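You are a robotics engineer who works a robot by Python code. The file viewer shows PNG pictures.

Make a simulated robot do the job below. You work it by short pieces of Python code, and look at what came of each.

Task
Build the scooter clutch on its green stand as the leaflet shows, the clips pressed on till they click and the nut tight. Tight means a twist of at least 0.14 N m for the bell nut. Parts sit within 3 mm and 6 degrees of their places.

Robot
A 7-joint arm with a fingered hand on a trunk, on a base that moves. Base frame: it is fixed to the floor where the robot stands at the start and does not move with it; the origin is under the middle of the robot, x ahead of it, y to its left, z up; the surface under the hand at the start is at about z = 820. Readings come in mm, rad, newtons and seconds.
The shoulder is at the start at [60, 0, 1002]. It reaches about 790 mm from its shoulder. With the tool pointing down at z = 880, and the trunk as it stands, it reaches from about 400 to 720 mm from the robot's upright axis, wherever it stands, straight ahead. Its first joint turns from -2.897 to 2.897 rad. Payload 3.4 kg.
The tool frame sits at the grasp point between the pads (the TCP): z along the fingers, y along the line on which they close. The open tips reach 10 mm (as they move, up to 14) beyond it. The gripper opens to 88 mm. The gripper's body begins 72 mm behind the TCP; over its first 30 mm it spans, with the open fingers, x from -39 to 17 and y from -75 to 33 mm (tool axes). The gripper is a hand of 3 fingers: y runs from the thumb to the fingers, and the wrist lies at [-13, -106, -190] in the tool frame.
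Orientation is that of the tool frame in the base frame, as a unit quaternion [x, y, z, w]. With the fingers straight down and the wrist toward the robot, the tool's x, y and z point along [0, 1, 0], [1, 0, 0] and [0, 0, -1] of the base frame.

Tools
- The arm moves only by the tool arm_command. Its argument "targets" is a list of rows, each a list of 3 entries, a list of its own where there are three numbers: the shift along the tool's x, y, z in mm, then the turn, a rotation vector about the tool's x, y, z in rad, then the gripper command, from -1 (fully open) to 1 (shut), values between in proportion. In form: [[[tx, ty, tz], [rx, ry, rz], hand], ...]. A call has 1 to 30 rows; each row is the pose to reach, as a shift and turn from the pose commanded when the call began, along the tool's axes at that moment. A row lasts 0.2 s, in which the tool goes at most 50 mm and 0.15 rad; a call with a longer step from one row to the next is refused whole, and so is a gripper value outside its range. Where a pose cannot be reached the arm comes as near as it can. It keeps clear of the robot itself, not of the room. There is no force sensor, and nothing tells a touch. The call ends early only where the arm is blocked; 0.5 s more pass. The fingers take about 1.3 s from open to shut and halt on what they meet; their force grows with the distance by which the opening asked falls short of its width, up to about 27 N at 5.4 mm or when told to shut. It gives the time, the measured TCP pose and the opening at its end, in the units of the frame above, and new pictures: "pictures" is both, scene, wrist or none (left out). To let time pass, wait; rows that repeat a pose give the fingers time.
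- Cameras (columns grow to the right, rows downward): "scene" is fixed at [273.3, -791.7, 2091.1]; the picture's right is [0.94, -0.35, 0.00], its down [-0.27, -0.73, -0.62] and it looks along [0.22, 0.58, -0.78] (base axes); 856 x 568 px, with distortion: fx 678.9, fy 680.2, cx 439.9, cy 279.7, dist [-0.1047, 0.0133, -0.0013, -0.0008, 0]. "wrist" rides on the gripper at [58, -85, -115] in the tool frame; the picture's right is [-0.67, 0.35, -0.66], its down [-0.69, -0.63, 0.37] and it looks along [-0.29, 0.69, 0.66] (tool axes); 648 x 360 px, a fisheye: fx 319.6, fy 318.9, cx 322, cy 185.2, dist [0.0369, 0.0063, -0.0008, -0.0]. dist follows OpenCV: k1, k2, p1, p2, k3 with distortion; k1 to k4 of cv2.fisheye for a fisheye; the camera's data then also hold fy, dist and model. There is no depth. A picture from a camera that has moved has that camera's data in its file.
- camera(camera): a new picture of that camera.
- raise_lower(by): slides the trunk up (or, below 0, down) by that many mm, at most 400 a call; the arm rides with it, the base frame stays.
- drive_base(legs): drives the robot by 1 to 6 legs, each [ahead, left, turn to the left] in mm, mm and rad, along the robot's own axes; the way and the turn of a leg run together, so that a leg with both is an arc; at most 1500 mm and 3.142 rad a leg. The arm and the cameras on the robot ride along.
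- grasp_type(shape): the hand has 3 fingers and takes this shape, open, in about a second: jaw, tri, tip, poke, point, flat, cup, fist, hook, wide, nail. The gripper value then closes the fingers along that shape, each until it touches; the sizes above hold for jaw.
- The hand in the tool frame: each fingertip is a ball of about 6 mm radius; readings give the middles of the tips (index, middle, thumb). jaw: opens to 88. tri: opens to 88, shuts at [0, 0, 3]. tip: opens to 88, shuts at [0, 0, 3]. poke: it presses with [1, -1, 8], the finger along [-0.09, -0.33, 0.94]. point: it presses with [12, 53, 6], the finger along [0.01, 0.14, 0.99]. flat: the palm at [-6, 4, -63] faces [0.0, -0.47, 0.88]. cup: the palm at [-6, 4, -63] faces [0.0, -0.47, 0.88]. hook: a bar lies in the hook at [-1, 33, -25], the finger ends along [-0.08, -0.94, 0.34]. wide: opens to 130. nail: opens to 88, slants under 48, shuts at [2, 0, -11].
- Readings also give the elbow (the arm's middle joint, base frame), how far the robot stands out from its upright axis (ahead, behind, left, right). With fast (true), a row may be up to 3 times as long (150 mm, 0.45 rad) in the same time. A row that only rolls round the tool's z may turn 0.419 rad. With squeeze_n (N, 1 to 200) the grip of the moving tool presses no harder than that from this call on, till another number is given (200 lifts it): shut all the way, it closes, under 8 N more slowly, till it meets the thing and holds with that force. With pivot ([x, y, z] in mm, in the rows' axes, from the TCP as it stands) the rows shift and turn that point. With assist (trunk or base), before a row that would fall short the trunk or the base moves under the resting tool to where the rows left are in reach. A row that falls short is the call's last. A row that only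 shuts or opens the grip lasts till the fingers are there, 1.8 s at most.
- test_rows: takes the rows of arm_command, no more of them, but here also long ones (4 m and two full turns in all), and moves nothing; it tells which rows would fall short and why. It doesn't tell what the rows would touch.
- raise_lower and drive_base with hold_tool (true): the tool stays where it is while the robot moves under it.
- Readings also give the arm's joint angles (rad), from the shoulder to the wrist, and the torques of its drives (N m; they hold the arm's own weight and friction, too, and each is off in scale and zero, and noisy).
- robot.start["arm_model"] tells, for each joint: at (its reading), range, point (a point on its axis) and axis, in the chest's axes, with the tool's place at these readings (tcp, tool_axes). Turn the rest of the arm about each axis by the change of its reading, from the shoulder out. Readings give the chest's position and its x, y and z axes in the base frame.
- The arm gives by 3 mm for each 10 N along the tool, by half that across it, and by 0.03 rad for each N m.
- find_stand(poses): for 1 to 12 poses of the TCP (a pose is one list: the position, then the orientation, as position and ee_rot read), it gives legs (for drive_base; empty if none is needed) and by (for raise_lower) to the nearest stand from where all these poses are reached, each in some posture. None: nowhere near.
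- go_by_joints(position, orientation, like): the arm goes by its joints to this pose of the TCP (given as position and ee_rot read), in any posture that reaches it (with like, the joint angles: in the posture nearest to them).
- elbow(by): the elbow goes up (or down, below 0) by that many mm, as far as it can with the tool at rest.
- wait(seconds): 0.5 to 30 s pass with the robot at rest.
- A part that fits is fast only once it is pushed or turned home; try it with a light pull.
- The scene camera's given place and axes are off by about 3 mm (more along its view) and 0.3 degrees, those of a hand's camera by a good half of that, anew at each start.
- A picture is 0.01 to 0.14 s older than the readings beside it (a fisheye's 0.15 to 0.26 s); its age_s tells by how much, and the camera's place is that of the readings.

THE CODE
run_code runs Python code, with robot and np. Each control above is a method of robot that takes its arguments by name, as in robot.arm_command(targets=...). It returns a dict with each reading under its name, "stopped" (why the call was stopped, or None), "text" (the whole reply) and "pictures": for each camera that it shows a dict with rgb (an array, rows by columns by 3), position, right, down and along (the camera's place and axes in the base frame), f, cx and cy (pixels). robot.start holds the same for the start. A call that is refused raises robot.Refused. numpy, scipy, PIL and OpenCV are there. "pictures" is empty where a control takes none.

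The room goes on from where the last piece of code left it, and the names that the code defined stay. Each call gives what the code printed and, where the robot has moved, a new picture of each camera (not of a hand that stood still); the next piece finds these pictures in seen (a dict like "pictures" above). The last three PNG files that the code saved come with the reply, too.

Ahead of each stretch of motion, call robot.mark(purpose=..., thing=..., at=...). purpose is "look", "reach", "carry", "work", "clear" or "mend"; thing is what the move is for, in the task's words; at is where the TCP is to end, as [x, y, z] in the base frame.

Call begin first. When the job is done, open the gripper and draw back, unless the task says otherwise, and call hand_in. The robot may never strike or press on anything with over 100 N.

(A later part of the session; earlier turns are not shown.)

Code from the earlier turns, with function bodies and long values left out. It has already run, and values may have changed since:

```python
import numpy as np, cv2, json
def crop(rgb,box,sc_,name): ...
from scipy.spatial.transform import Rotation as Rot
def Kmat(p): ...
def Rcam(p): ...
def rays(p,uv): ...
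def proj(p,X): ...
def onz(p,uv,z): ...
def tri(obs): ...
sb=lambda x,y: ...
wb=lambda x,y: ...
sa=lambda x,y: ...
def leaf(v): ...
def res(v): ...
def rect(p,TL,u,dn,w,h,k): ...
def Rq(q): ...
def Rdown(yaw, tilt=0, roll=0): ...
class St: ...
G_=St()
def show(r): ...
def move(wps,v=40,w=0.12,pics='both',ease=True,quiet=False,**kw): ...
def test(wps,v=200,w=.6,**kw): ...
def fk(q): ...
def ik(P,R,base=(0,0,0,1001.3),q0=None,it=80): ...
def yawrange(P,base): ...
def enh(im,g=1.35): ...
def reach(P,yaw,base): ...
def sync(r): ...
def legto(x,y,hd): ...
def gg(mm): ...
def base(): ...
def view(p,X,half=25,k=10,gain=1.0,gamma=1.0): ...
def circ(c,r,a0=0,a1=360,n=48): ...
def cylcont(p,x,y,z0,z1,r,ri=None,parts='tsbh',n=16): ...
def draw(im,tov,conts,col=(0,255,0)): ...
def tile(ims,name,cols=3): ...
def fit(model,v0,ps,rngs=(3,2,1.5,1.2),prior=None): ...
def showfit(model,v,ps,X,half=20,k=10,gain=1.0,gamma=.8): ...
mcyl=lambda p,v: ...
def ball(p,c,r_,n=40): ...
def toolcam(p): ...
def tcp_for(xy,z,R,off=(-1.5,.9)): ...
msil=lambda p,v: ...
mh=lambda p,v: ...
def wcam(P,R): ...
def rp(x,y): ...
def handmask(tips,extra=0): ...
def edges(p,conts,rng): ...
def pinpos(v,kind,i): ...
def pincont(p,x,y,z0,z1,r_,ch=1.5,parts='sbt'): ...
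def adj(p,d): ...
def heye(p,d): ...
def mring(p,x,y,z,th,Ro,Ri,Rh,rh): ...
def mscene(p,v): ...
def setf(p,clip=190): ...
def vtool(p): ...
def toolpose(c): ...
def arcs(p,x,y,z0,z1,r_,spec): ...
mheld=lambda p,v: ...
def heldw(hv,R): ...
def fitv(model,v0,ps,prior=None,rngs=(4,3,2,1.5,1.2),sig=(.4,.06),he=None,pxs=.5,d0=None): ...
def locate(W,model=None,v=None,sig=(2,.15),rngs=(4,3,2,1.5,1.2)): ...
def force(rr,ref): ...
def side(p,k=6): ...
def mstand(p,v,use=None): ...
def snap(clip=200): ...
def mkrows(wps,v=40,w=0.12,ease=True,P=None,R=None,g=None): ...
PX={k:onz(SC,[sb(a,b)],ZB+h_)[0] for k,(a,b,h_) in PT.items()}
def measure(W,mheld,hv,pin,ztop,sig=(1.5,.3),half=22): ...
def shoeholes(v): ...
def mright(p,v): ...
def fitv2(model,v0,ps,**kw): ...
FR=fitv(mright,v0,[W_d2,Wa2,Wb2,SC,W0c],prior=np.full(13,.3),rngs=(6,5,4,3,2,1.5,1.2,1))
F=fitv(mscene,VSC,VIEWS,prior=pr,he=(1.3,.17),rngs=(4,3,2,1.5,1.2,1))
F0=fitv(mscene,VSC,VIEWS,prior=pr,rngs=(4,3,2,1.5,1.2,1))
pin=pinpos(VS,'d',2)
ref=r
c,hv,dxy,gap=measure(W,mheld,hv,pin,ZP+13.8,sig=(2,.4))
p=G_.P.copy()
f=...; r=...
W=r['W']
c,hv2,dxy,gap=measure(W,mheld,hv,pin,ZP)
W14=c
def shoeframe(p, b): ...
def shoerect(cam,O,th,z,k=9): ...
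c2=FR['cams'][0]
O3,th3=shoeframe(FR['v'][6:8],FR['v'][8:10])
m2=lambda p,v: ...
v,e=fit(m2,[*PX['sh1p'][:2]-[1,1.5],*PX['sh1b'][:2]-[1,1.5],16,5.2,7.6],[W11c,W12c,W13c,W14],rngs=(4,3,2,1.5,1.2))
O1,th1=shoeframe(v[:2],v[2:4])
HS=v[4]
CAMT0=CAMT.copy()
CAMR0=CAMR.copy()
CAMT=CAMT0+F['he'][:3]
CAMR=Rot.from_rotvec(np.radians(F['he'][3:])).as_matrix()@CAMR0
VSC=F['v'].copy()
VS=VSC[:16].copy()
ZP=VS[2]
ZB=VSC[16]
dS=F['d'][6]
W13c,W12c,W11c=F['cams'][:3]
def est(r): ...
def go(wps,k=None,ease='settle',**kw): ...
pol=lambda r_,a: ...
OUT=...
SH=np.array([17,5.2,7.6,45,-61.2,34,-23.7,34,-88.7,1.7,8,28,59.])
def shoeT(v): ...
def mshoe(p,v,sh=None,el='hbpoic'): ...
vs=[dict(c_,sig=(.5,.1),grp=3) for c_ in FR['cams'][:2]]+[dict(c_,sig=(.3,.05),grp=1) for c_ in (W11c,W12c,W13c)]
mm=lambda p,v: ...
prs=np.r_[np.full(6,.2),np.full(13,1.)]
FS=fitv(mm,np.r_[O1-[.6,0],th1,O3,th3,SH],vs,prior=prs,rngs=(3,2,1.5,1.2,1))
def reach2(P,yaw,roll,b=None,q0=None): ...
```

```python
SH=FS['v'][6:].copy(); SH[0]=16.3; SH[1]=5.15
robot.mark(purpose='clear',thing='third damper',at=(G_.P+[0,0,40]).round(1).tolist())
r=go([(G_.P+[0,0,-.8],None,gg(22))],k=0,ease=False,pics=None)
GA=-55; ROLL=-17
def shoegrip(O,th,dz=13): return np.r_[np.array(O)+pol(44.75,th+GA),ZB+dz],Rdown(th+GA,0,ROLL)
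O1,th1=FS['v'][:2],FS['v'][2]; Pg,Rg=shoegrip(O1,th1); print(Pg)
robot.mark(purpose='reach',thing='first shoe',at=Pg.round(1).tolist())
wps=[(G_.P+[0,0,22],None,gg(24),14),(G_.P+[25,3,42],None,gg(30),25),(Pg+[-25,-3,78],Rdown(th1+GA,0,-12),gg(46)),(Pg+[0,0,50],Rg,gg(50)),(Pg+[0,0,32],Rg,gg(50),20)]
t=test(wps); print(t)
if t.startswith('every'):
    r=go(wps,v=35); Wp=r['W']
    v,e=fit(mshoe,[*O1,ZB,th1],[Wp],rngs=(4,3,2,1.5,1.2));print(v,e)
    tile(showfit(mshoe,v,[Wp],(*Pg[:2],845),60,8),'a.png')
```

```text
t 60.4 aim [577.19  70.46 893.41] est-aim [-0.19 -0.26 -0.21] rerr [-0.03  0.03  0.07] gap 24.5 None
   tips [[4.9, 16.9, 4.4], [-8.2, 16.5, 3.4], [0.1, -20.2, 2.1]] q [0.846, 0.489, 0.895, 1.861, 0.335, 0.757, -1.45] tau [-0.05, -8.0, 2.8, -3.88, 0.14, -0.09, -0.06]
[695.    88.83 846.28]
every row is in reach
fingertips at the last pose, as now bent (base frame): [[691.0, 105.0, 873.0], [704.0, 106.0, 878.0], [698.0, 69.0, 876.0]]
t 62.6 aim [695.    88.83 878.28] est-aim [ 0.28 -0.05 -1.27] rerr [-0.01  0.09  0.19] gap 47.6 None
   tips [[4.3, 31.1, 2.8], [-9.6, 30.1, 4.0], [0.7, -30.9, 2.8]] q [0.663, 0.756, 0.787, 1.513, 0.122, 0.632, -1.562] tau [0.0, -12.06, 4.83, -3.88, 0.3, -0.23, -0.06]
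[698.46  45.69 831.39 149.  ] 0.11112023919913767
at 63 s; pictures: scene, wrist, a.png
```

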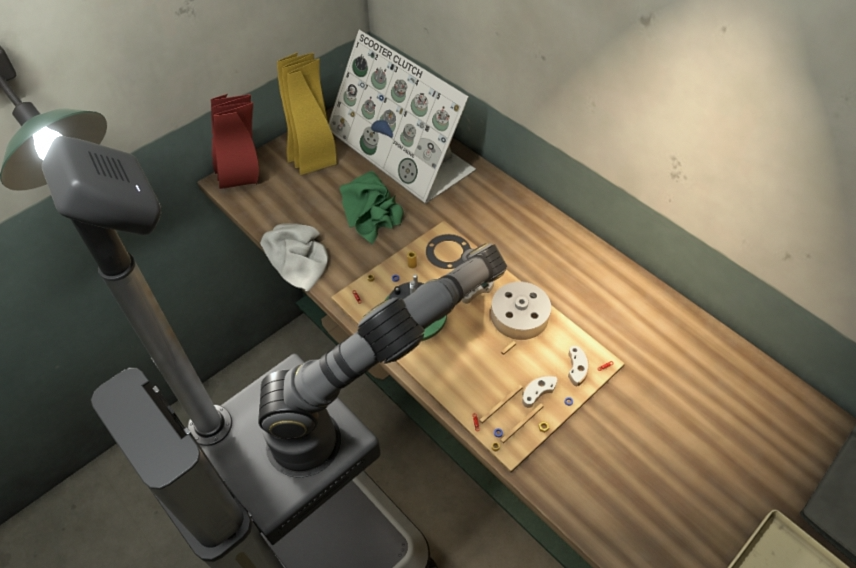

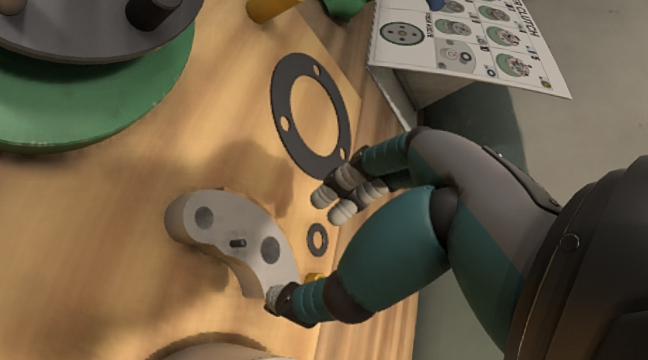

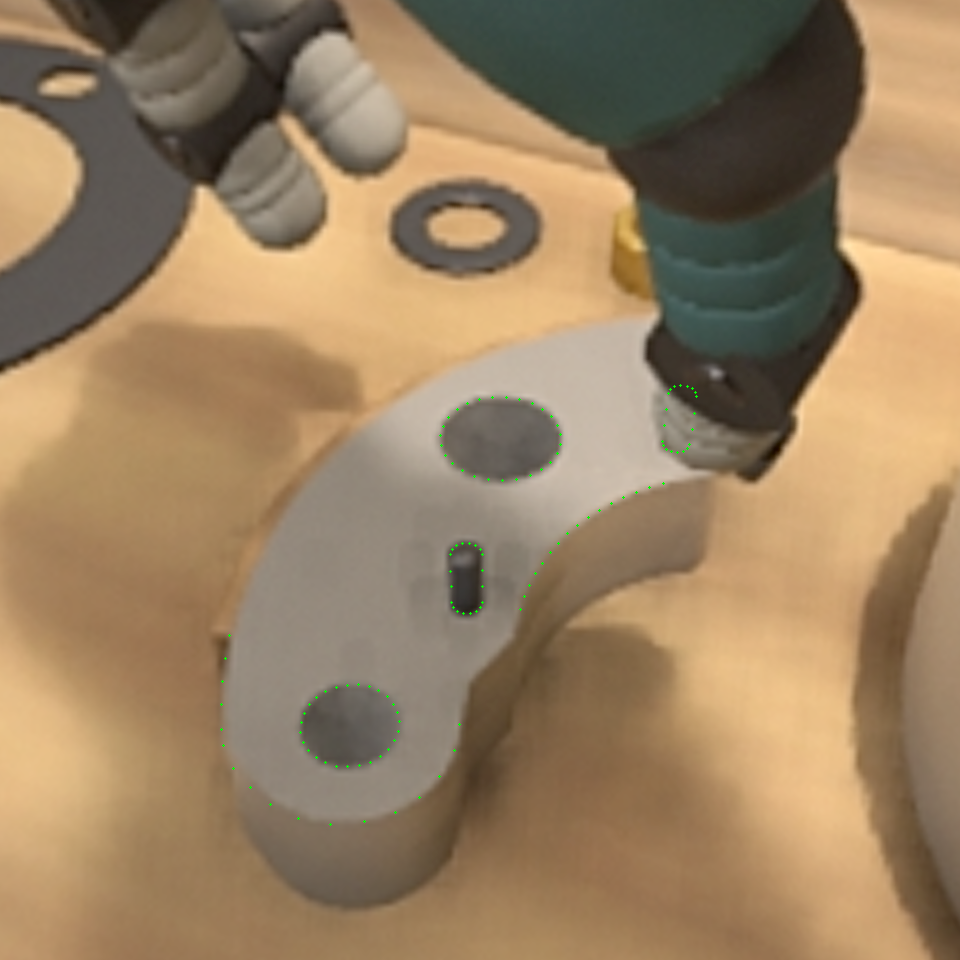

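```python
Pg,Rg=shoegrip((v[:2]+O1)/2,v[3]); Pg[2]=845.4
r=go([(Pg,Rg,gg(44))],v=16,pics=None)
r=go([(None,None,1)],squeeze_n=18); Wb=r['W']
v4,e=fit(mshoe,v,[Wb],rngs=(5,4,3,2,1.5,1.2));print(v4,e)
v6,e=fit(mshoe,np.r_[v4,0,0],[Wb],rngs=(2,1.5,1.2));print(v6,e)
tile(showfit(mshoe,v6,[Wb],(*Pg[:2],845),60,8),'a.png')
```

```text
t 63.8 aim [695.07  89.57 845.4 ] est-aim [ 0.13 -2.27  1.  ] rerr [-0.01  0.09 -0.06] gap 43.9 None
   tips [[4.3, 28.8, 3.4], [-9.4, 27.2, 4.1], [-0.2, -28.1, 2.9]] q [0.656, 0.82, 0.773, 1.532, 0.108, 0.565, -1.595] tau [-0.01, -12.0, 5.05, -3.77, 0.24, -0.17, -0.06]
t 65.2 aim [695.12  88.66 845.8 ] est-aim [-0.64  0.67 -1.24] rerr [-0.01  0.05 -0.04] gap 27.4 None
   tips [[4.6, 20.6, 3.1], [-10.3, 20.5, 2.9], [0.1, -20.8, 2.1]] q [0.654, 0.82, 0.773, 1.534, 0.108, 0.565, -1.595] tau [0.09, -12.62, 4.65, -4.0, 0.2, -0.22, -0.03]
[697.35  44.86 833.51 148.42] 0.021147925000606166
[697.16  44.51 833.68 148.57  -0.58   0.12] 0.011600145322311455
at 65 s; pictures: scene, wrist, a.png
```

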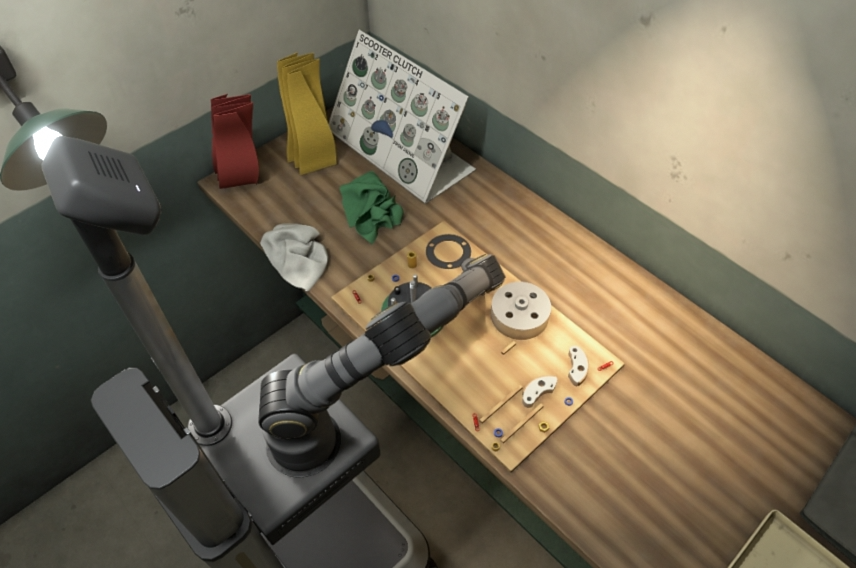

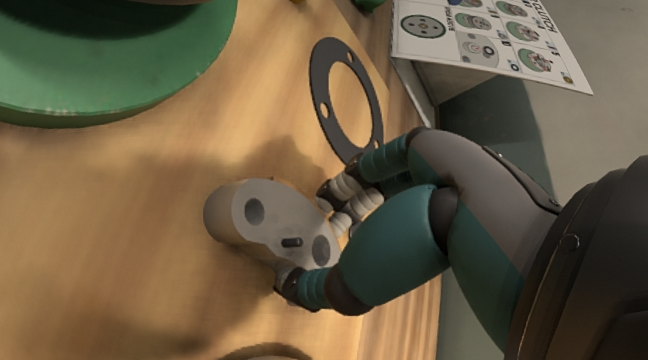

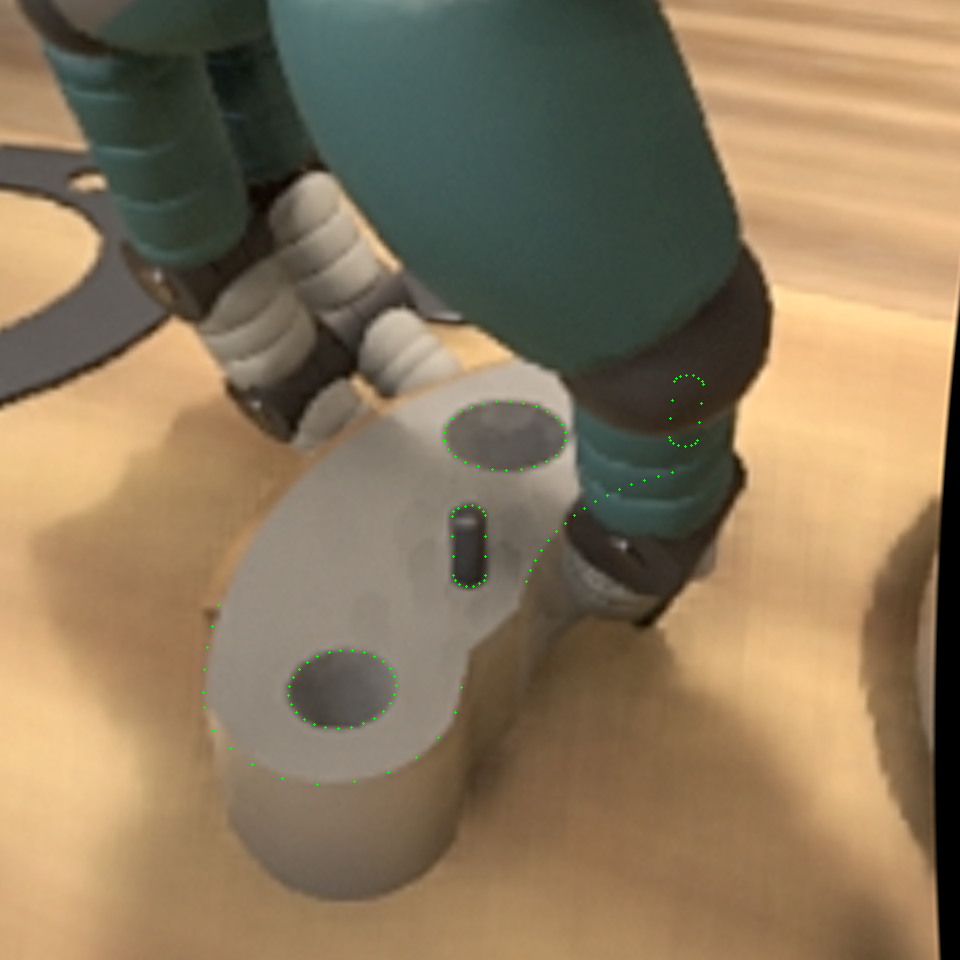

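```python
# refine the boss outline (top and bottom) from this view, shoe flat on the board
OUT0=OUT.copy(); tg=np.gradient(OUT0,axis=0); NO=np.c_[tg[:,1],-tg[:,0]]; NO/=np.linalg.norm(NO,axis=1)[:,None]
T4=shoeT(v4)
mo=lambda p,x:[T4(np.c_[OUT0+NO*x[:,None],np.full(12,SH[0])])]
x,e=fit(mo,np.zeros(12),[Wb],rngs=(2,1.5,1.2),prior=np.full(12,.5)); print(x); OUT=OUT0+NO*np.convolve(np.r_[x[0],x,x[-1]],[.25,.5,.25],'valid')
mo=lambda p,x:[T4(np.c_[OUT[2:],np.full(10,x[0])])]
x,e=fit(mo,[0],[Wb],rngs=(3,2,1.5,1.2)); print('bottom',x,e); ZBOT=x[0]
_ms=mshoe
def mshoe2(p,v):
    return _ms(p,v)+[shoeT(v)(np.c_[OUT[2:],np.full(10,ZBOT)])]
v6,e=fit(mshoe2,np.r_[v4,0,0],[Wb],rngs=(2,1.5,1.2));print(v6,e)
def shoePR(v):
    T=shoeT(v); o=T([0,0,0]); return o,(T(np.eye(3))-o).T
def inhand(v,cam):
    o,Rs=shoePR(v); Pe,Re=toolpose(cam); return Re.T@(o-Pe),Re.T@Rs
def shoev(o,Rs):
    yaw=np.degrees(np.arctan2(Rs[1,0]-Rs[0,1],Rs[0,0]+Rs[1,1])); Rz=Rot.from_euler('z',yaw,degrees=True).as_matrix()
    t=Rot.from_matrix(Rs@Rz.T).as_rotvec(degrees=True); M=np.array([*pol(45,-55),8.5])
    return np.r_[o+Rs@M-Rz@M,yaw,t[:2]]
def tool_for_shoe(H,slot,z):
    Rs=Rot.from_euler('z',VS[3]+120*slot,degrees=True).as_matrix(); R=Rs@H[1].T; return np.r_[VS[:2],z]-R@H[0],R
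H=inhand(v4,Wb); slot=1
Pt,Rt=tool_for_shoe(H,slot,ZP+VS[6]+6); print(Pt)
robot.mark(purpose='carry',thing='first shoe',at=(Pt-[0,0,41]).round(1).tolist())
Rm=Rot.from_euler('z',15,degrees=True).as_matrix()@G_.R
wps=[(G_.P+[0,0,24],None,None,16),([680,98,930],None,None,35),([600,115,972],Rm,None),(np.r_[Pt[:2],972]+[10,3,0],Rt,None),(Pt+[0,0,24],Rt,None,25),(Pt,Rt,None,14)]
t=test(wps); print(t)
def shoemeasure(W,H,slot,use,skip='',els='cs'):
    W['use']=use;W['skip']=skip;W['els']=els
    Pe,Re=toolpose(W); v0=shoev(Pe+Re@H[0],Re@H[1]); W['mask']=W.get('hmask',W['mask']); W['hmask']=W['mask']
    v,e=fit(mshoe2,v0,[W],rngs=(5,4,3,2,1.5,1.2)); H2=inhand(v,W)
    # hide the shoe while locating the plate
    T=shoeT(v); m=W['mask'].copy()
    poly=np.vstack([OUT,[[33,-2.5],[27,-8.5]],circ((0,0,0),28,-25,-92,10)[:,:2],[[-7,-37],[-10,-52]],circ((0,0,0),61.5,-98,-12,20)[:,:2]])
    for z in np.linspace(0,SH[0],9): cv2.fillPoly(m,[proj(W,T(np.c_[poly,np.full(len(poly),z)])).round().astype(int)],1)
    W['mask']=cv2.dilate(m,np.ones((7,7),np.uint8))
    c=locate(W,sig=(2,.3)); Pe,Re=toolpose(c); vs=shoev(Pe+Re@H2[0],Re@H2[1]); T=shoeT(vs)
    piv=T([46,0,0]); big=T([*pol(45,-61.2),0]); pp=pinpos(VS,'p',slot); dp=pinpos(VS,'d',(slot-1)%3)
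    print('shoe',vs,'yaw err %.2f'%((vs[3]-VS[3]-120*slot+180)%360-180),'piv-pin',piv[:2]-pp,'big-damper',big[:2]-dp,'piv z over plate %.1f'%(piv[2]-ZP),'in-hand change',H2[0]-H[0],Rot.from_matrix(H2[1]@H[1].T).as_rotvec(degrees=True))
    im,tov,_=view(c,(*pp,piv[2]),70,7,1.2,.7); draw(im,tov,mscene(c,VSC),(255,0,0)); draw(im,tov,mshoe2(c,vs)); tile([im],'a.png')
    return c,H2,vs
if t.startswith('every'):
    r=go(wps,v=42); ref=r; W=r['W']
    c,H2,vs=shoemeasure(W,H,slot,'psPGD0D1D2')
```

```text
[ 0.    0.36  0.   -0.24 -0.21 -0.22 -0.11 -0.04  0.06  0.17  0.05  0.03]
Traceback (most recent call last):
  File "code60", line 6, in <module>
    x,e=fit(mo,np.zeros(12),[Wb],rngs=(2,1.5,1.2),prior=np.full(12,.5)); print(x); OUT=OUT0+NO*np.convolve(np.r_[x[0],x,x[-1]],[.25,.5,.25],'valid')
                                                                                            ~~^~~~~~~~~~~~~~~~~~~~~~~~~~~~~~~~~~~~~~~~~~~~~~~~~~~~~~
ValueError: operands could not be broadcast together with shapes (12,2) (12,)
at 65 s; pictures: none, as the robot has not moved
```

```python
OUT=OUT0+NO*np.convolve(np.r_[x[0],x,x[-1]],[.25,.5,.25],'valid')[:,None]
mo=lambda p,x:[T4(np.c_[OUT[2:],np.full(10,x[0])])]
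x,e=fit(mo,[0],[Wb],rngs=(3,2,1.5,1.2)); print('bottom',x,e); ZBOT=x[0]
def mshoe2(p,v):
    return mshoe(p,v)+[shoeT(v)(np.c_[OUT[2:],np.full(10,ZBOT)])]
v6,e=fit(mshoe2,np.r_[v4,0,0],[Wb],rngs=(2,1.5,1.2));print(v6,e)
def shoePR(v):
    T=shoeT(v); o=T([0,0,0]); return o,(T(np.eye(3))-o).T
def inhand(v,cam):
    o,Rs=shoePR(v); Pe,Re=toolpose(cam); return Re.T@(o-Pe),Re.T@Rs
def shoev(o,Rs):
    yaw=np.degrees(np.arctan2(Rs[1,0]-Rs[0,1],Rs[0,0]+Rs[1,1])); Rz=Rot.from_euler('z',yaw,degrees=True).as_matrix()
    t=Rot.from_matrix(Rs@Rz.T).as_rotvec(degrees=True); M=np.array([*pol(45,-55),8.5])
    return np.r_[o+Rs@M-Rz@M,yaw,t[:2]]
def tool_for_shoe(H,slot,z):
    Rs=Rot.from_euler('z',VS[3]+120*slot,degrees=True).as_matrix(); R=Rs@H[1].T; return np.r_[VS[:2],z]-R@H[0],R
def shoemeasure(W,H,slot,use,skip='',els='cs',extra=None):
    W['use']=use;W['skip']=skip;W['els']=els
    Pe,Re=toolpose(W); v0=shoev(Pe+Re@H[0],Re@H[1]); W['mask']=W.get('hmask',W['mask']); W['hmask']=W['mask']
    v,e=fit(mshoe2,v0,[W],rngs=(5,4,3,2,1.5,1.2)); H2=inhand(v,W)
    T=shoeT(v); m=W['mask'].copy()
    poly=np.vstack([OUT,[[33,-2.5],[27,-8.5]],circ((0,0,0),28,-25,-92,10)[:,:2],[[-7,-37],[-10,-52]],circ((0,0,0),61.5,-98,-12,20)[:,:2]])
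    for z in np.linspace(0,SH[0],9): cv2.fillPoly(m,[proj(W,T(np.c_[poly,np.full(len(poly),z)])).round().astype(int)],1)
    W['mask']=cv2.dilate(m,np.ones((7,7),np.uint8))
    mod=mscene if extra is None else (lambda p,v:mscene(p,v)+extra(p))
    c=locate(W,mod,sig=(2,.3)); Pe,Re=toolpose(c); vs=shoev(Pe+Re@H2[0],Re@H2[1]); T=shoeT(vs)
    piv=T([46,0,0]); big=T([*pol(45,-61.2),0]); pp=pinpos(VS,'p',slot); dp=pinpos(VS,'d',(slot-1)%3)
    print('shoe',vs,'yaw err %.2f'%((vs[3]-VS[3]-120*slot+180)%360-180),'piv-pin',piv[:2]-pp,'big-damper',big[:2]-dp,'piv z over plate %.1f'%(piv[2]-ZP),'in-hand change',H2[0]-H[0],Rot.from_matrix(H2[1]@H[1].T).as_rotvec(degrees=True))
    im,tov,_=view(c,(*pp,piv[2]),70,7,1.2,.7); draw(im,tov,mod(c,VSC),(255,0,0)); draw(im,tov,mshoe2(c,vs)); tile([im],'a.png')
    return c,H2,vs
H=inhand(v4,Wb); slot=1
Pt,Rt=tool_for_shoe(H,slot,ZP+VS[6]+6); print(Pt)
robot.mark(purpose='carry',thing='first shoe',at=(Pt-[0,0,41]).round(1).tolist())
Rm=Rot.from_euler('z',15,degrees=True).as_matrix()@G_.R
wps=[(G_.P+[0,0,24],None,None,16),([680,98,930],None,None,35),([600,115,972],Rm,None),(np.r_[Pt[:2],972]+[10,3,0],Rt,None),(Pt+[0,0,24],Rt,None,25),(Pt,Rt,None,14)]
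t=test(wps); print(t)
if t.startswith('every'):
    r=go(wps,v=42); ref=r; W=r['W']
    c,H2,vs=shoemeasure(W,H,slot,'psPGD0D1D2')
```

```text
bottom [-1.33] 0.1862941540204081
[697.34  44.78 833.46 148.39  -0.31  -0.05] 0.028991683507741065
[501.93 103.07 935.12]
every row is in reach
fingertips at the last pose, as now bent (base frame): [[488.0, 117.0, 931.0], [498.0, 126.0, 935.0], [517.0, 88.0, 933.0]]
t 68.2 aim [501.93 103.07 935.12] est-aim [ 1.06  0.02 -0.79] rerr [-0.18 -0.18 -0.11] gap 26.1 None
   tips [[5.0, 20.4, 3.4], [-8.6, 19.9, 3.7], [-0.4, -21.0, 2.2]] q [1.105, 0.38, 1.29, 1.991, 0.401, 0.92, -2.058] tau [-0.82, -5.26, 3.64, -4.91, 0.63, -0.06, 0.07]
locate d [-0.19 -0.96 -0.71  0.18 -0.02 -0.08] med [0.35] TCP [503.   102.41 934.01]
shoe [ 532.28   68.68  922.5  -174.74    1.32   -2.5 ] yaw err 0.84 piv-pin [ 2.34 -0.55] big-damper [ 1.7  -0.21] piv z over plate 38.2 in-hand change [-1.48 -0.15  0.49] [ 0.19 -2.62 -1.19]
at 68 s; pictures: scene, wrist, a.png
```

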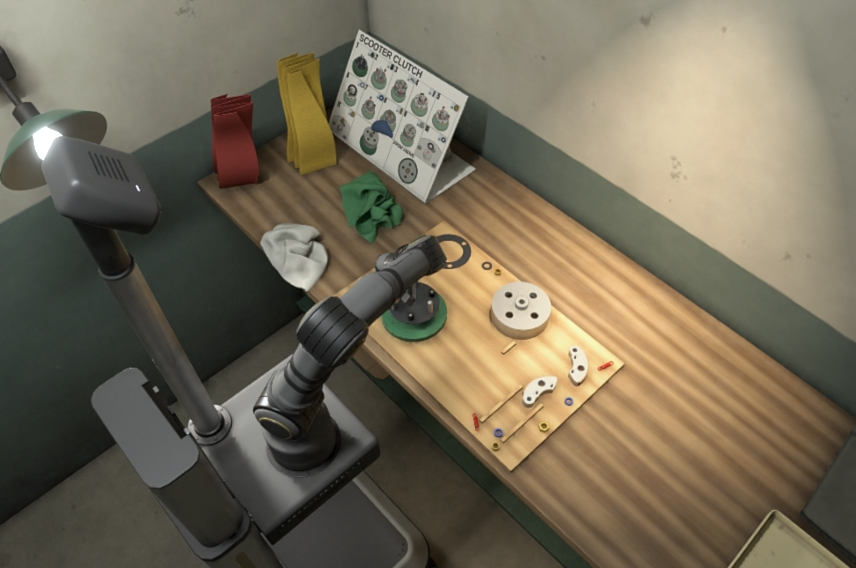

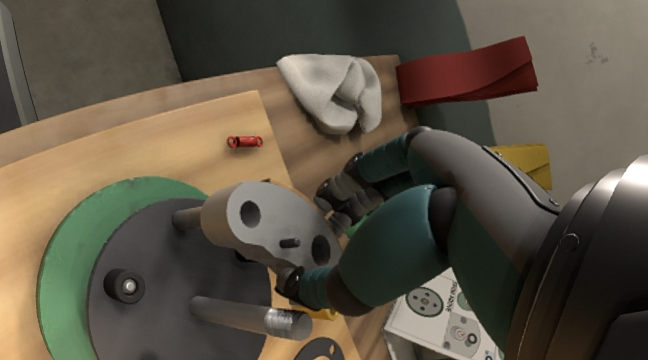

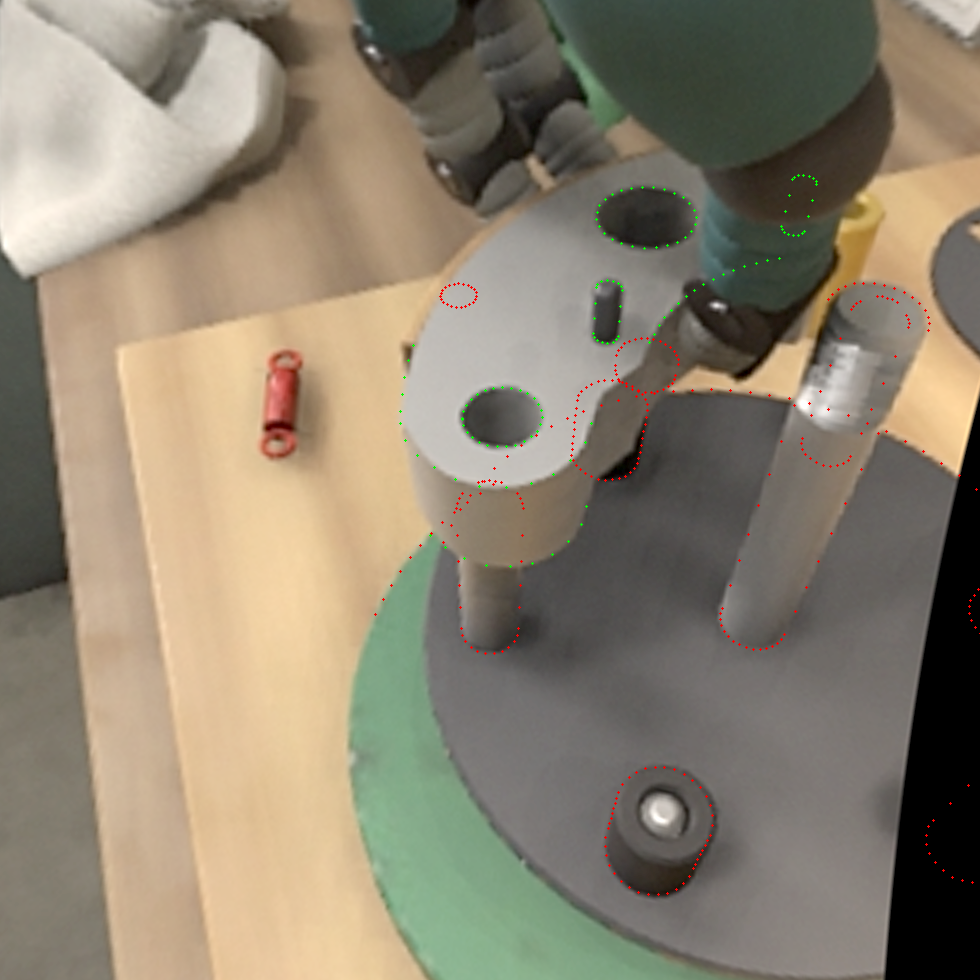

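```python
def correct(c,Pt,Rt):
    Pe,Re=toolpose(c); return G_.P+Pt-Pe, Rt@Re.T@G_.R
Pt,Rt=tool_for_shoe(H2,slot,ZP+VS[6]+4)
P_,R_=correct(c,Pt,Rt); print(P_-G_.P)
r=go([(P_,R_,None,3)],w=.03,k=0,squeeze_n=26); ref=r; W=r['W']
c,H3,vs=shoemeasure(W,H2,slot,'psPGD0D1D2')
```

```text
[-1.25  0.58 -0.41]
t 70.3 aim [501.42 103.67 934.16] est-aim [-0.93 -0.79 -0.14] rerr [ 0.15  0.16 -0.07] gap 23.9 None
   tips [[3.7, 20.4, 2.5], [-9.1, 18.9, 3.9], [-0.9, -21.1, 2.0]] q [1.059, 0.393, 1.253, 1.965, 0.384, 0.951, -1.998] tau [-0.58, -5.06, 3.39, -5.39, 0.57, -0.07, 0.07]
locate d [-0.   -0.33 -0.36  0.1   0.03 -0.  ] med [0.3] TCP [500.44 102.71 933.86]
shoe [ 528.58   68.11  922.24 -176.35    0.49   -0.17] yaw err -0.77 piv-pin [-1.84  0.03] big-damper [-1.28 -0.21] piv z over plate 39.2 in-hand change [0.66 0.03 0.01] [ 0.11 -0.61  0.89]
at 70 s; pictures: scene, wrist, a.png
```

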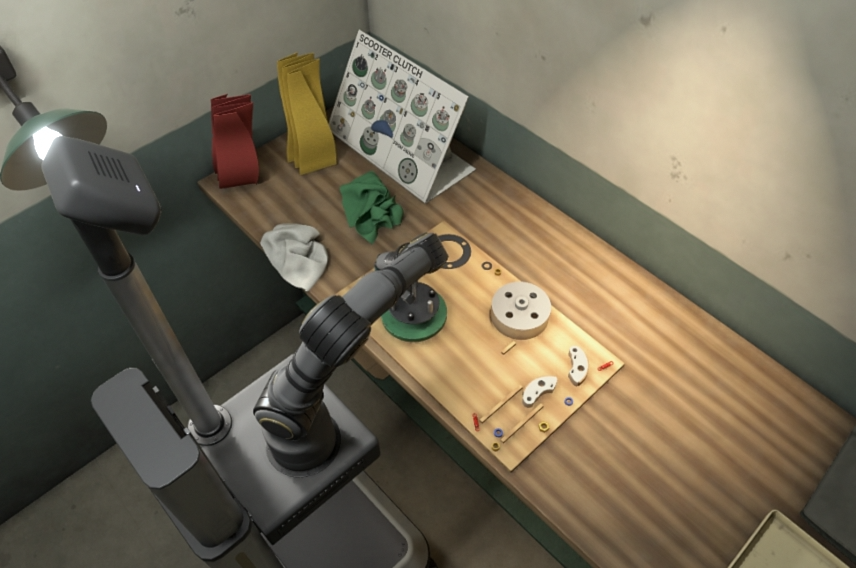

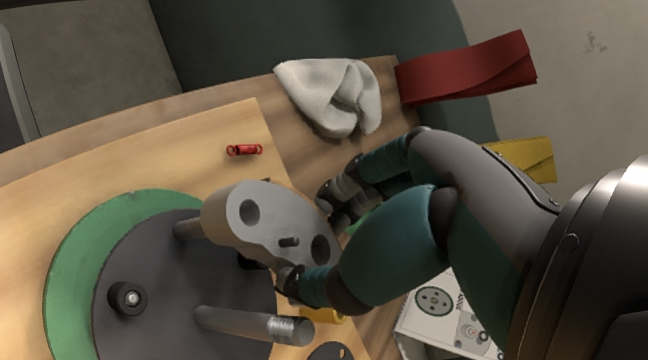

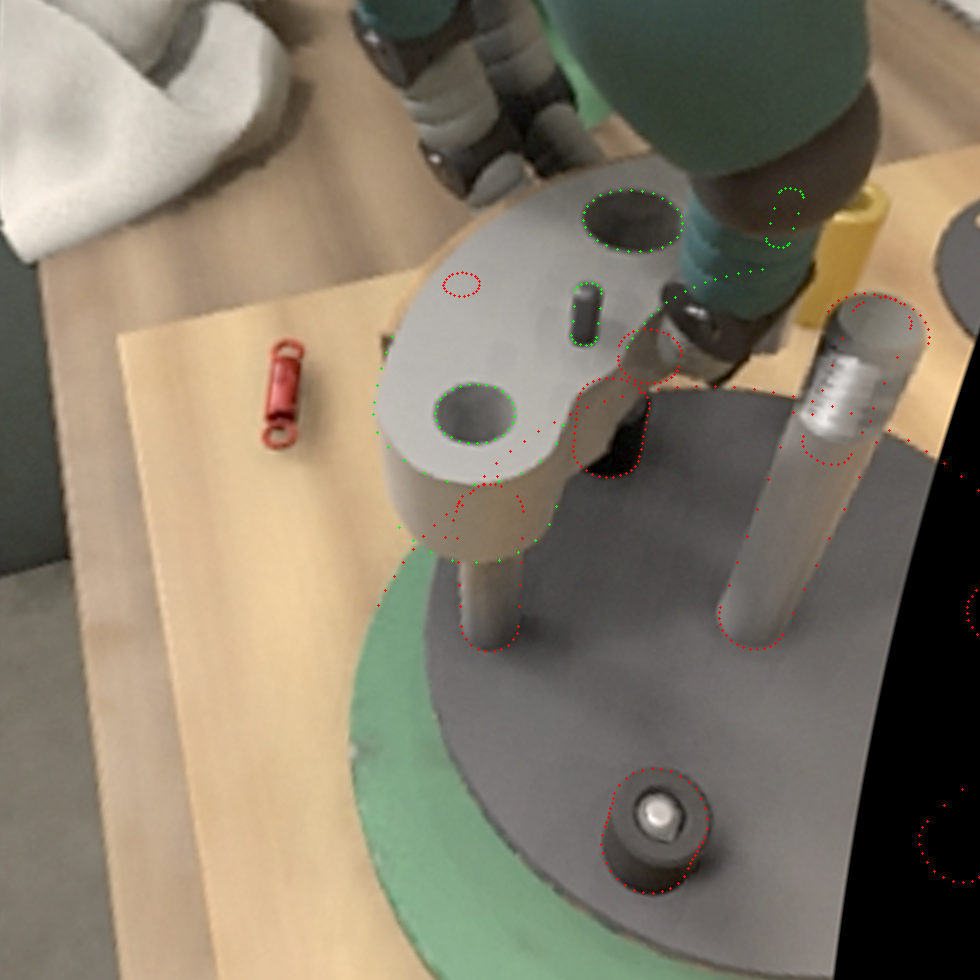

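```python
Pt,Rt=tool_for_shoe(H3,slot,ZP+VS[6]+3.5)
P_,R_=correct(c,Pt,Rt); print(P_-G_.P)
r=go([(G_.P+(P_-G_.P)*.85,R_,None,3)],w=.03,k=0); ref=r; W=r['W']
c,H4,vs=shoemeasure(W,H3,slot,'psPGD0D1D2')
```

```text
[ 1.36  0.31 -0.67]
t 70.9 aim [502.58 103.93 933.59] est-aim [0.15 0.17 0.16] rerr [ 0.25  0.2  -0.28] gap 23.9 None
   tips [[3.7, 20.4, 2.5], [-9.1, 18.9, 3.9], [-0.9, -21.1, 2.0]] q [1.03, 0.407, 1.232, 1.948, 0.363, 0.96, -1.986] tau [-0.7, -5.62, 3.53, -5.38, 0.54, 0.06, 0.07]
locate d [-1.36 -1.17 -1.05  0.12  0.07 -0.29] med [0.29] TCP [501.86 103.08 932.93]
shoe [ 530.12   68.49  921.37 -176.04    0.08    0.06] yaw err -0.46 piv-pin [-0.31  0.09] big-damper [ 0.02 -0.02] piv z over plate 38.6 in-hand change [ 0.05 -0.07 -0.08] [-0.    0.07 -0.08]
at 71 s; pictures: scene, wrist, a.png
```

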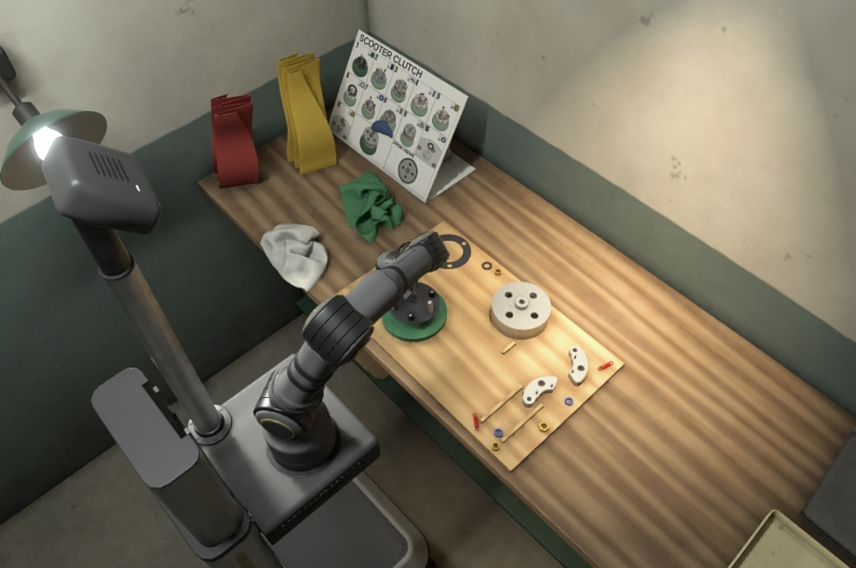

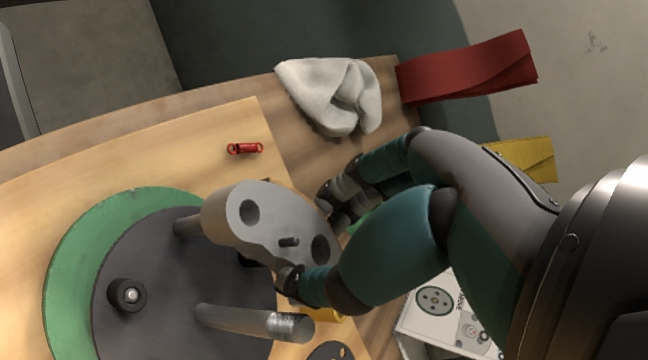

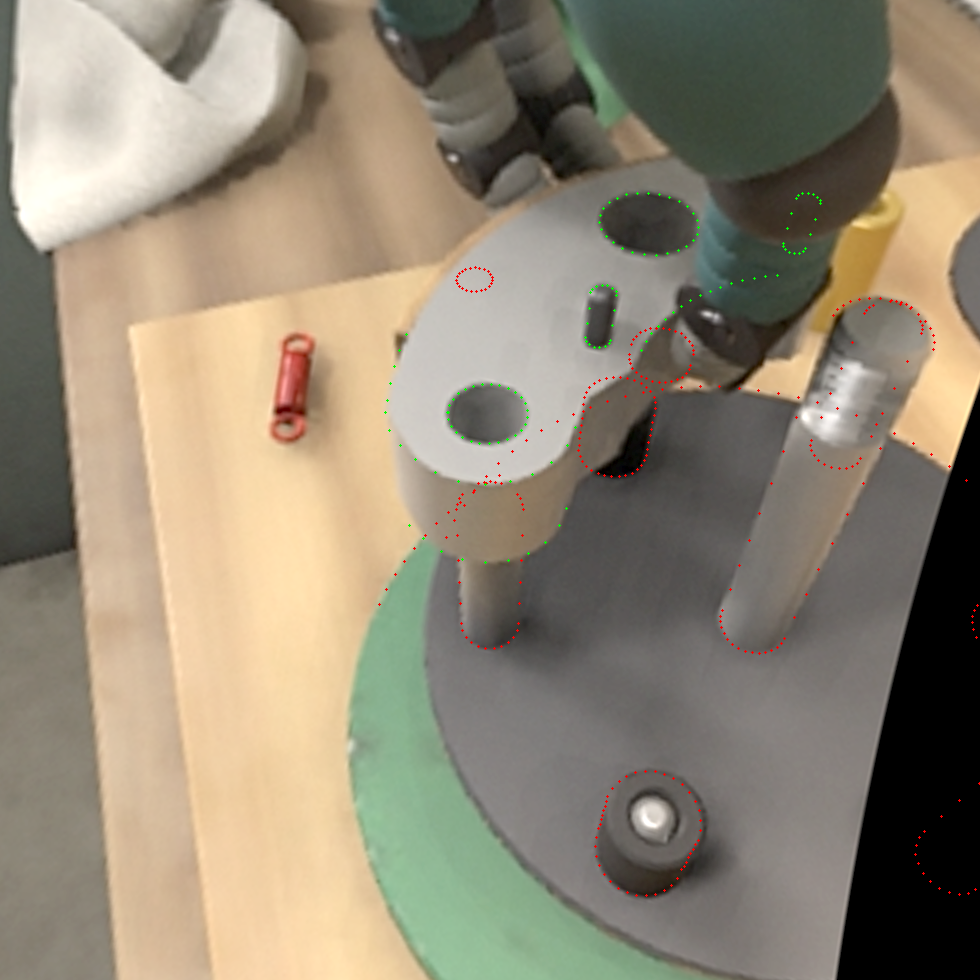

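```python
robot.mark(purpose='work',thing='first shoe',at=(G_.P-[0,0,37]).round(1).tolist())
p=G_.P+[.2,0,0]; H=H4
r=go([(p+[0,0,-7],None,None,2.4)],k=0,ease=False); f=force(r,ref); print(f)
if np.linalg.norm(f)<4.5:
    r=go([(p+[0,0,-21],None,None,4.5)],k=0); f=force(r,ref); print(f)
W=r['W']; c,H5,vs=shoemeasure(W,H,slot,'psPGD0D1D2')
```

```text
t 72.1 aim [502.78 103.93 926.59] est-aim [0.89 0.46 1.  ] rerr [ 0.18  0.05 -0.3 ] gap 24.2 None
   tips [[3.7, 20.4, 2.5], [-9.1, 18.9, 3.9], [-0.9, -21.1, 2.0]] q [1.016, 0.422, 1.218, 1.953, 0.353, 0.944, -1.988] tau [-0.71, -6.05, 3.96, -4.92, 0.63, -0.11, 0.04]
[-0.17 -1.46  1.28]
t 73.5 aim [502.78 103.93 912.59] est-aim [0.59 0.62 1.44] rerr [ 0.08  0.01 -0.31] gap 24.1 None
   tips [[4.8, 18.8, 2.7], [-9.1, 18.9, 3.9], [1.7, -21.5, 2.2]] q [0.986, 0.454, 1.189, 1.97, 0.332, 0.901, -1.995] tau [-0.43, -5.98, 4.0, -4.88, 0.58, -0.26, -0.12]
[-0.98 -2.05  2.15]
locate d [ 0.1  -0.47 -0.79  0.08  0.12 -0.11] med [0.28] TCP [503.5 104.2 913.4]
shoe [ 531.05   69.07  901.47 -176.88   -0.19    0.4 ] yaw err -1.30 piv-pin [0.52 1.31] big-damper [1.46 0.88] piv z over plate 19.0 in-hand change [1.11 0.07 0.21] [0.08 0.4  0.95]
at 73 s; pictures: scene, wrist, a.png
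```

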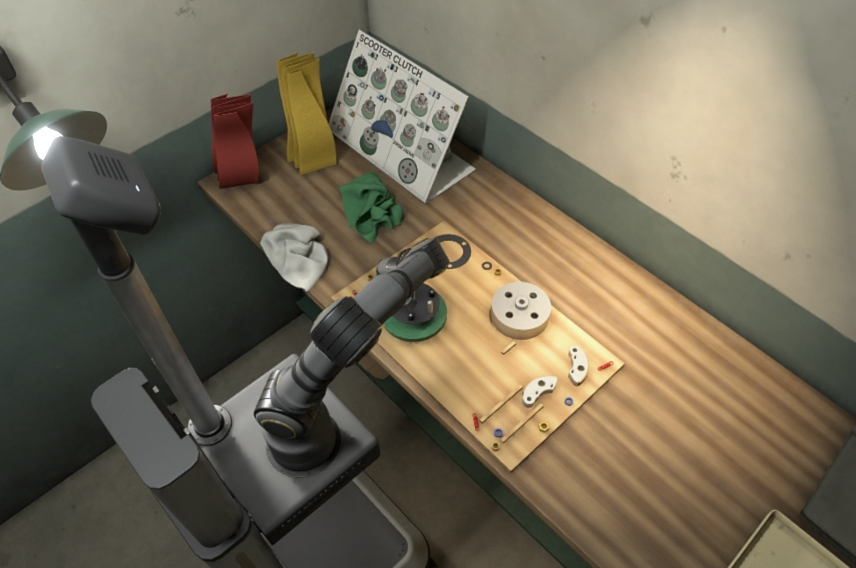

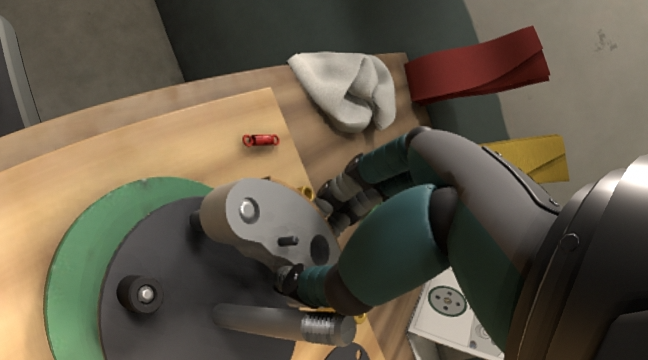

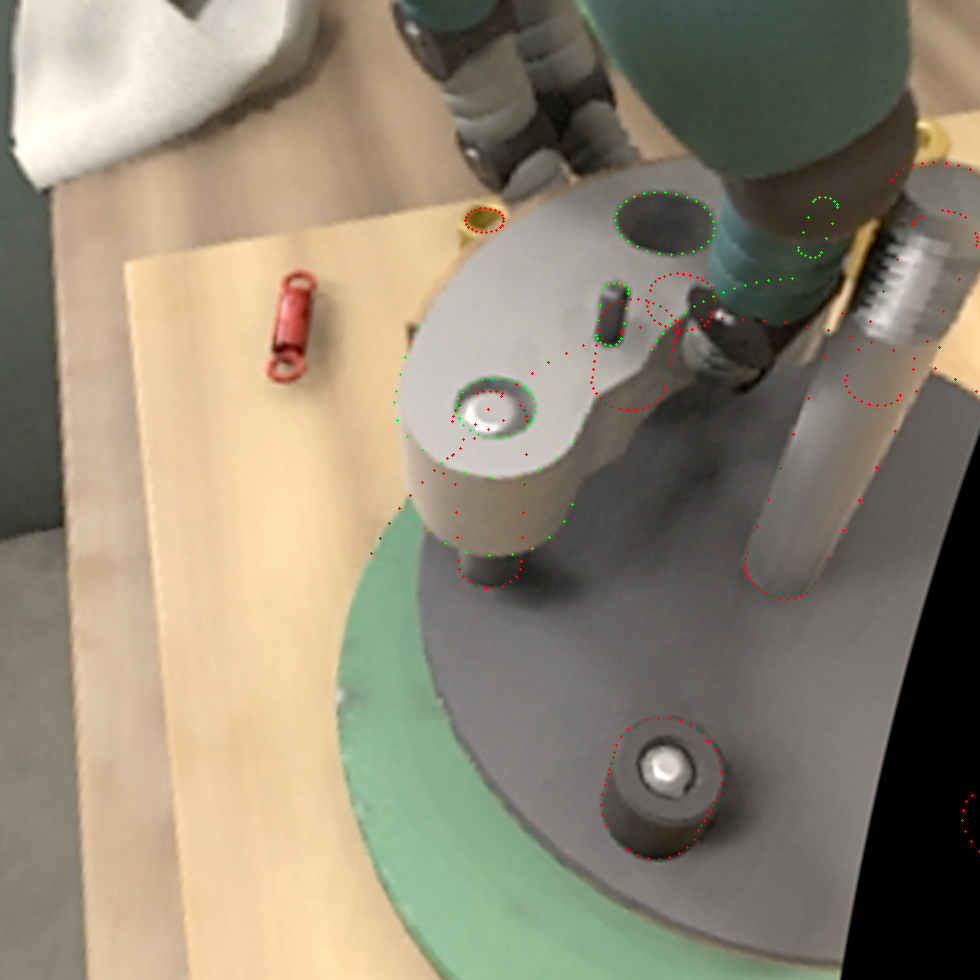

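```python
p=G_.P+[-1.0,0,0]
r=go([(p+[0,0,-2.5],None,None,2.5),(p+[0,0,-9],None,None,2.4)],k=0,ease=False); f=force(r,ref); print(f)
if f[2]<5:
    r=go([(p+[0,0,-20],None,None,3.7)],k=0); f=force(r,ref); print(f)
W=r['W']; c,H6,vs=shoemeasure(W,H5,slot,'psPGD0D1D2')
```

```text
t 74.6 aim [501.78 103.93 903.59] est-aim [ 0.74 -0.74 -0.2 ] rerr [ 0.18  0.05 -0.3 ] gap 23.7 None
   tips [[4.8, 18.8, 2.7], [-9.1, 18.9, 3.9], [0.1, -21.4, 2.3]] q [0.977, 0.473, 1.176, 1.99, 0.323, 0.873, -2.007] tau [-0.57, -6.28, 4.2, -4.33, 0.55, 0.06, 0.0]
[ 0.46 -1.08  1.85]
t 75.8 aim [501.78 103.93 892.59] est-aim [ 0.57 -0.28  1.96] rerr [ 0.19  0.04 -0.26] gap 24.0 None
   tips [[4.8, 18.8, 2.7], [-9.1, 18.9, 3.9], [0.1, -21.4, 2.3]] q [0.956, 0.496, 1.157, 1.997, 0.309, 0.848, -2.009] tau [-0.62, -6.45, 3.48, -2.79, 0.24, 0.06, 0.03]
[ 0.85 -1.24  6.4 ]
locate d [-0.36  0.61 -0.75  0.12  0.14 -0.25] med [0.28] TCP [502.26 104.43 894.03]
shoe [ 530.39   69.78  882.59 -176.34   -0.03    0.32] yaw err -0.75 piv-pin [-0.1  1.6] big-damper [0.44 1.37] piv z over plate 0.0 in-hand change [-0.87  0.   -0.28] [-0.15 -0.15 -0.54]
at 76 s; pictures: scene, wrist, a.png
```

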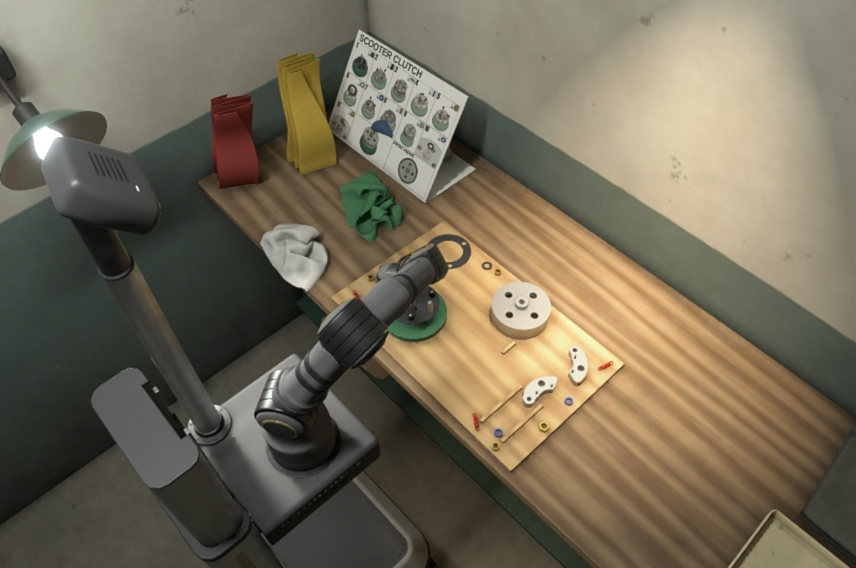

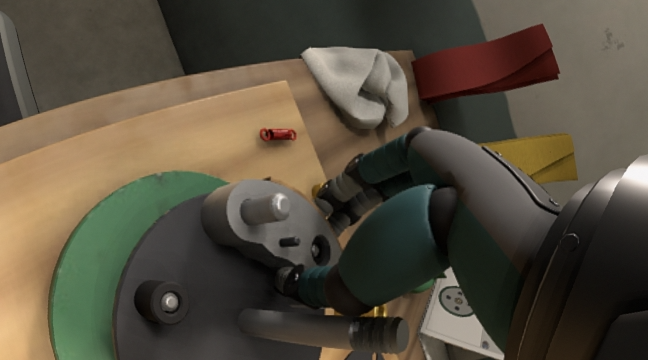

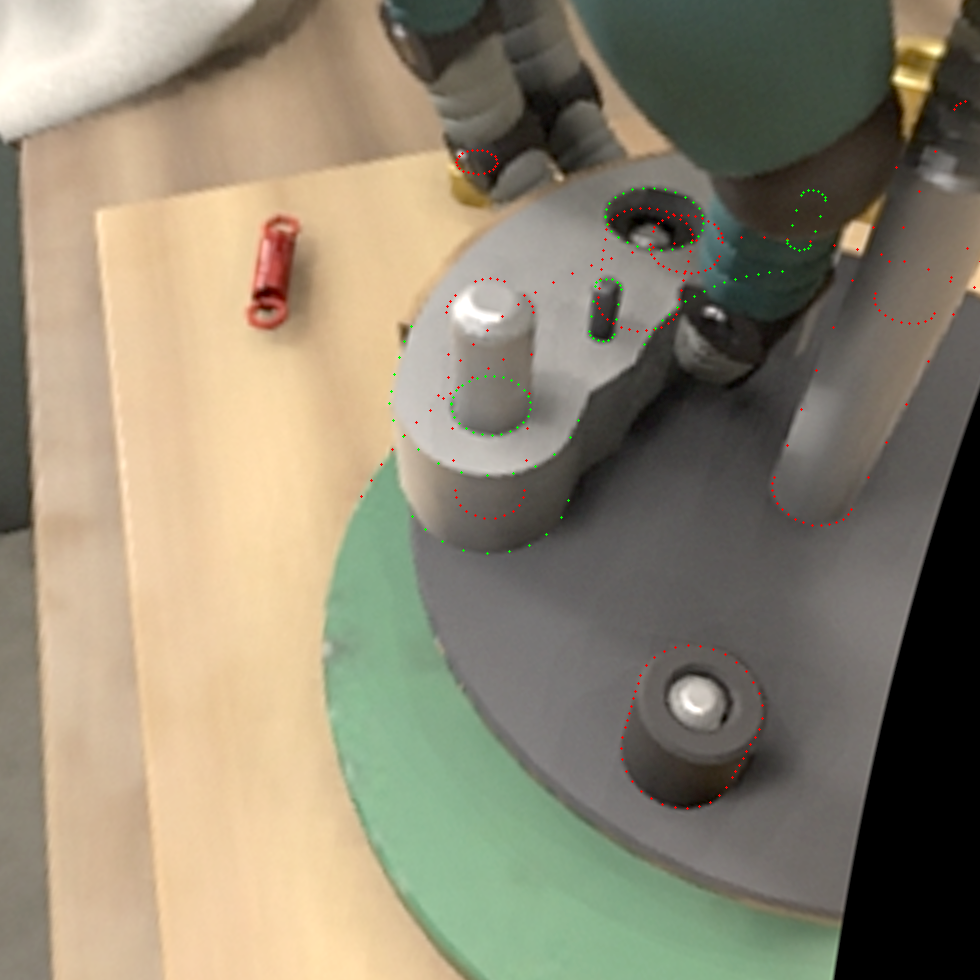

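```python
robot.mark(purpose='clear',thing='first shoe',at=(G_.P+[0,0,70]).round(1).tolist())
r=go([(G_.P+[0,0,1.5],None,gg(41))],k=0,ease=False,pics='wrist'); Wrel=r['W']
O3,th3=FS['v'][3:5],FS['v'][5]; Pg,Rg=shoegrip(O3,th3); print(Pg)
robot.mark(purpose='reach',thing='second shoe',at=Pg.round(1).tolist())
wps=[(G_.P+[-.5,.5,30],None,None,18),(G_.P+[-3,4,72],None,gg(42),30),([560,20,985],Rdown(120,0,ROLL),gg(45)),(Pg+[-35,40,95],Rg,gg(50)),(Pg+[0,0,52],Rg,gg(50),35),(Pg+[0,0,32],Rg,gg(50),20)]
t=test(wps); print(t)
if t.startswith('every'):
    r=go(wps,v=45); Wp=r['W']
    v,e=fit(mshoe,[*O3,ZB,th3],[Wp],rngs=(5,4,3,2,1.5,1.2));print(v,e)
    tile(showfit(mshoe,v,[Wp],(*Pg[:2],845),60,7)+[view(r['S'],(530,68,890),70,6,1.2,.7)[0]],'a.png')
```

```text
t 76.6 aim [501.78 103.93 894.09] est-aim [-0.08  1.22  0.91] rerr [ 0.19  0.04 -0.26] gap 32.3 None
   tips [[4.1, 22.0, 3.2], [-9.0, 21.7, 4.4], [0.1, -24.4, 3.5]] q [0.955, 0.497, 1.155, 1.997, 0.307, 0.846, -2.009] tau [-0.66, -6.14, 3.28, -3.66, 0.28, -0.1, 0.0]
[ 715.45 -202.49  846.28]
every row is in reach
fingertips at the last pose, as now bent (base frame): [[708.0, -178.0, 874.0], [722.0, -176.0, 877.0], [720.0, -228.0, 875.0]]
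t 81.0 aim [ 715.45 -202.49  878.28] est-aim [-0.27 -0.06 -1.21] rerr [ 0.23 -0.28  0.2 ] gap 49.9 None
   tips [[4.2, 30.3, 3.6], [-8.8, 30.7, 2.8], [-0.9, -31.5, 2.9]] q [1.223, 0.892, 0.801, 1.3, 0.124, 1.138, -2.107] tau [-0.14, -13.89, 5.0, -3.57, 0.41, -0.07, -0.02]
[ 720.05 -245.87  833.07  152.63] 0.09396186496801123
at 81 s; pictures: scene, wrist, a.png
```

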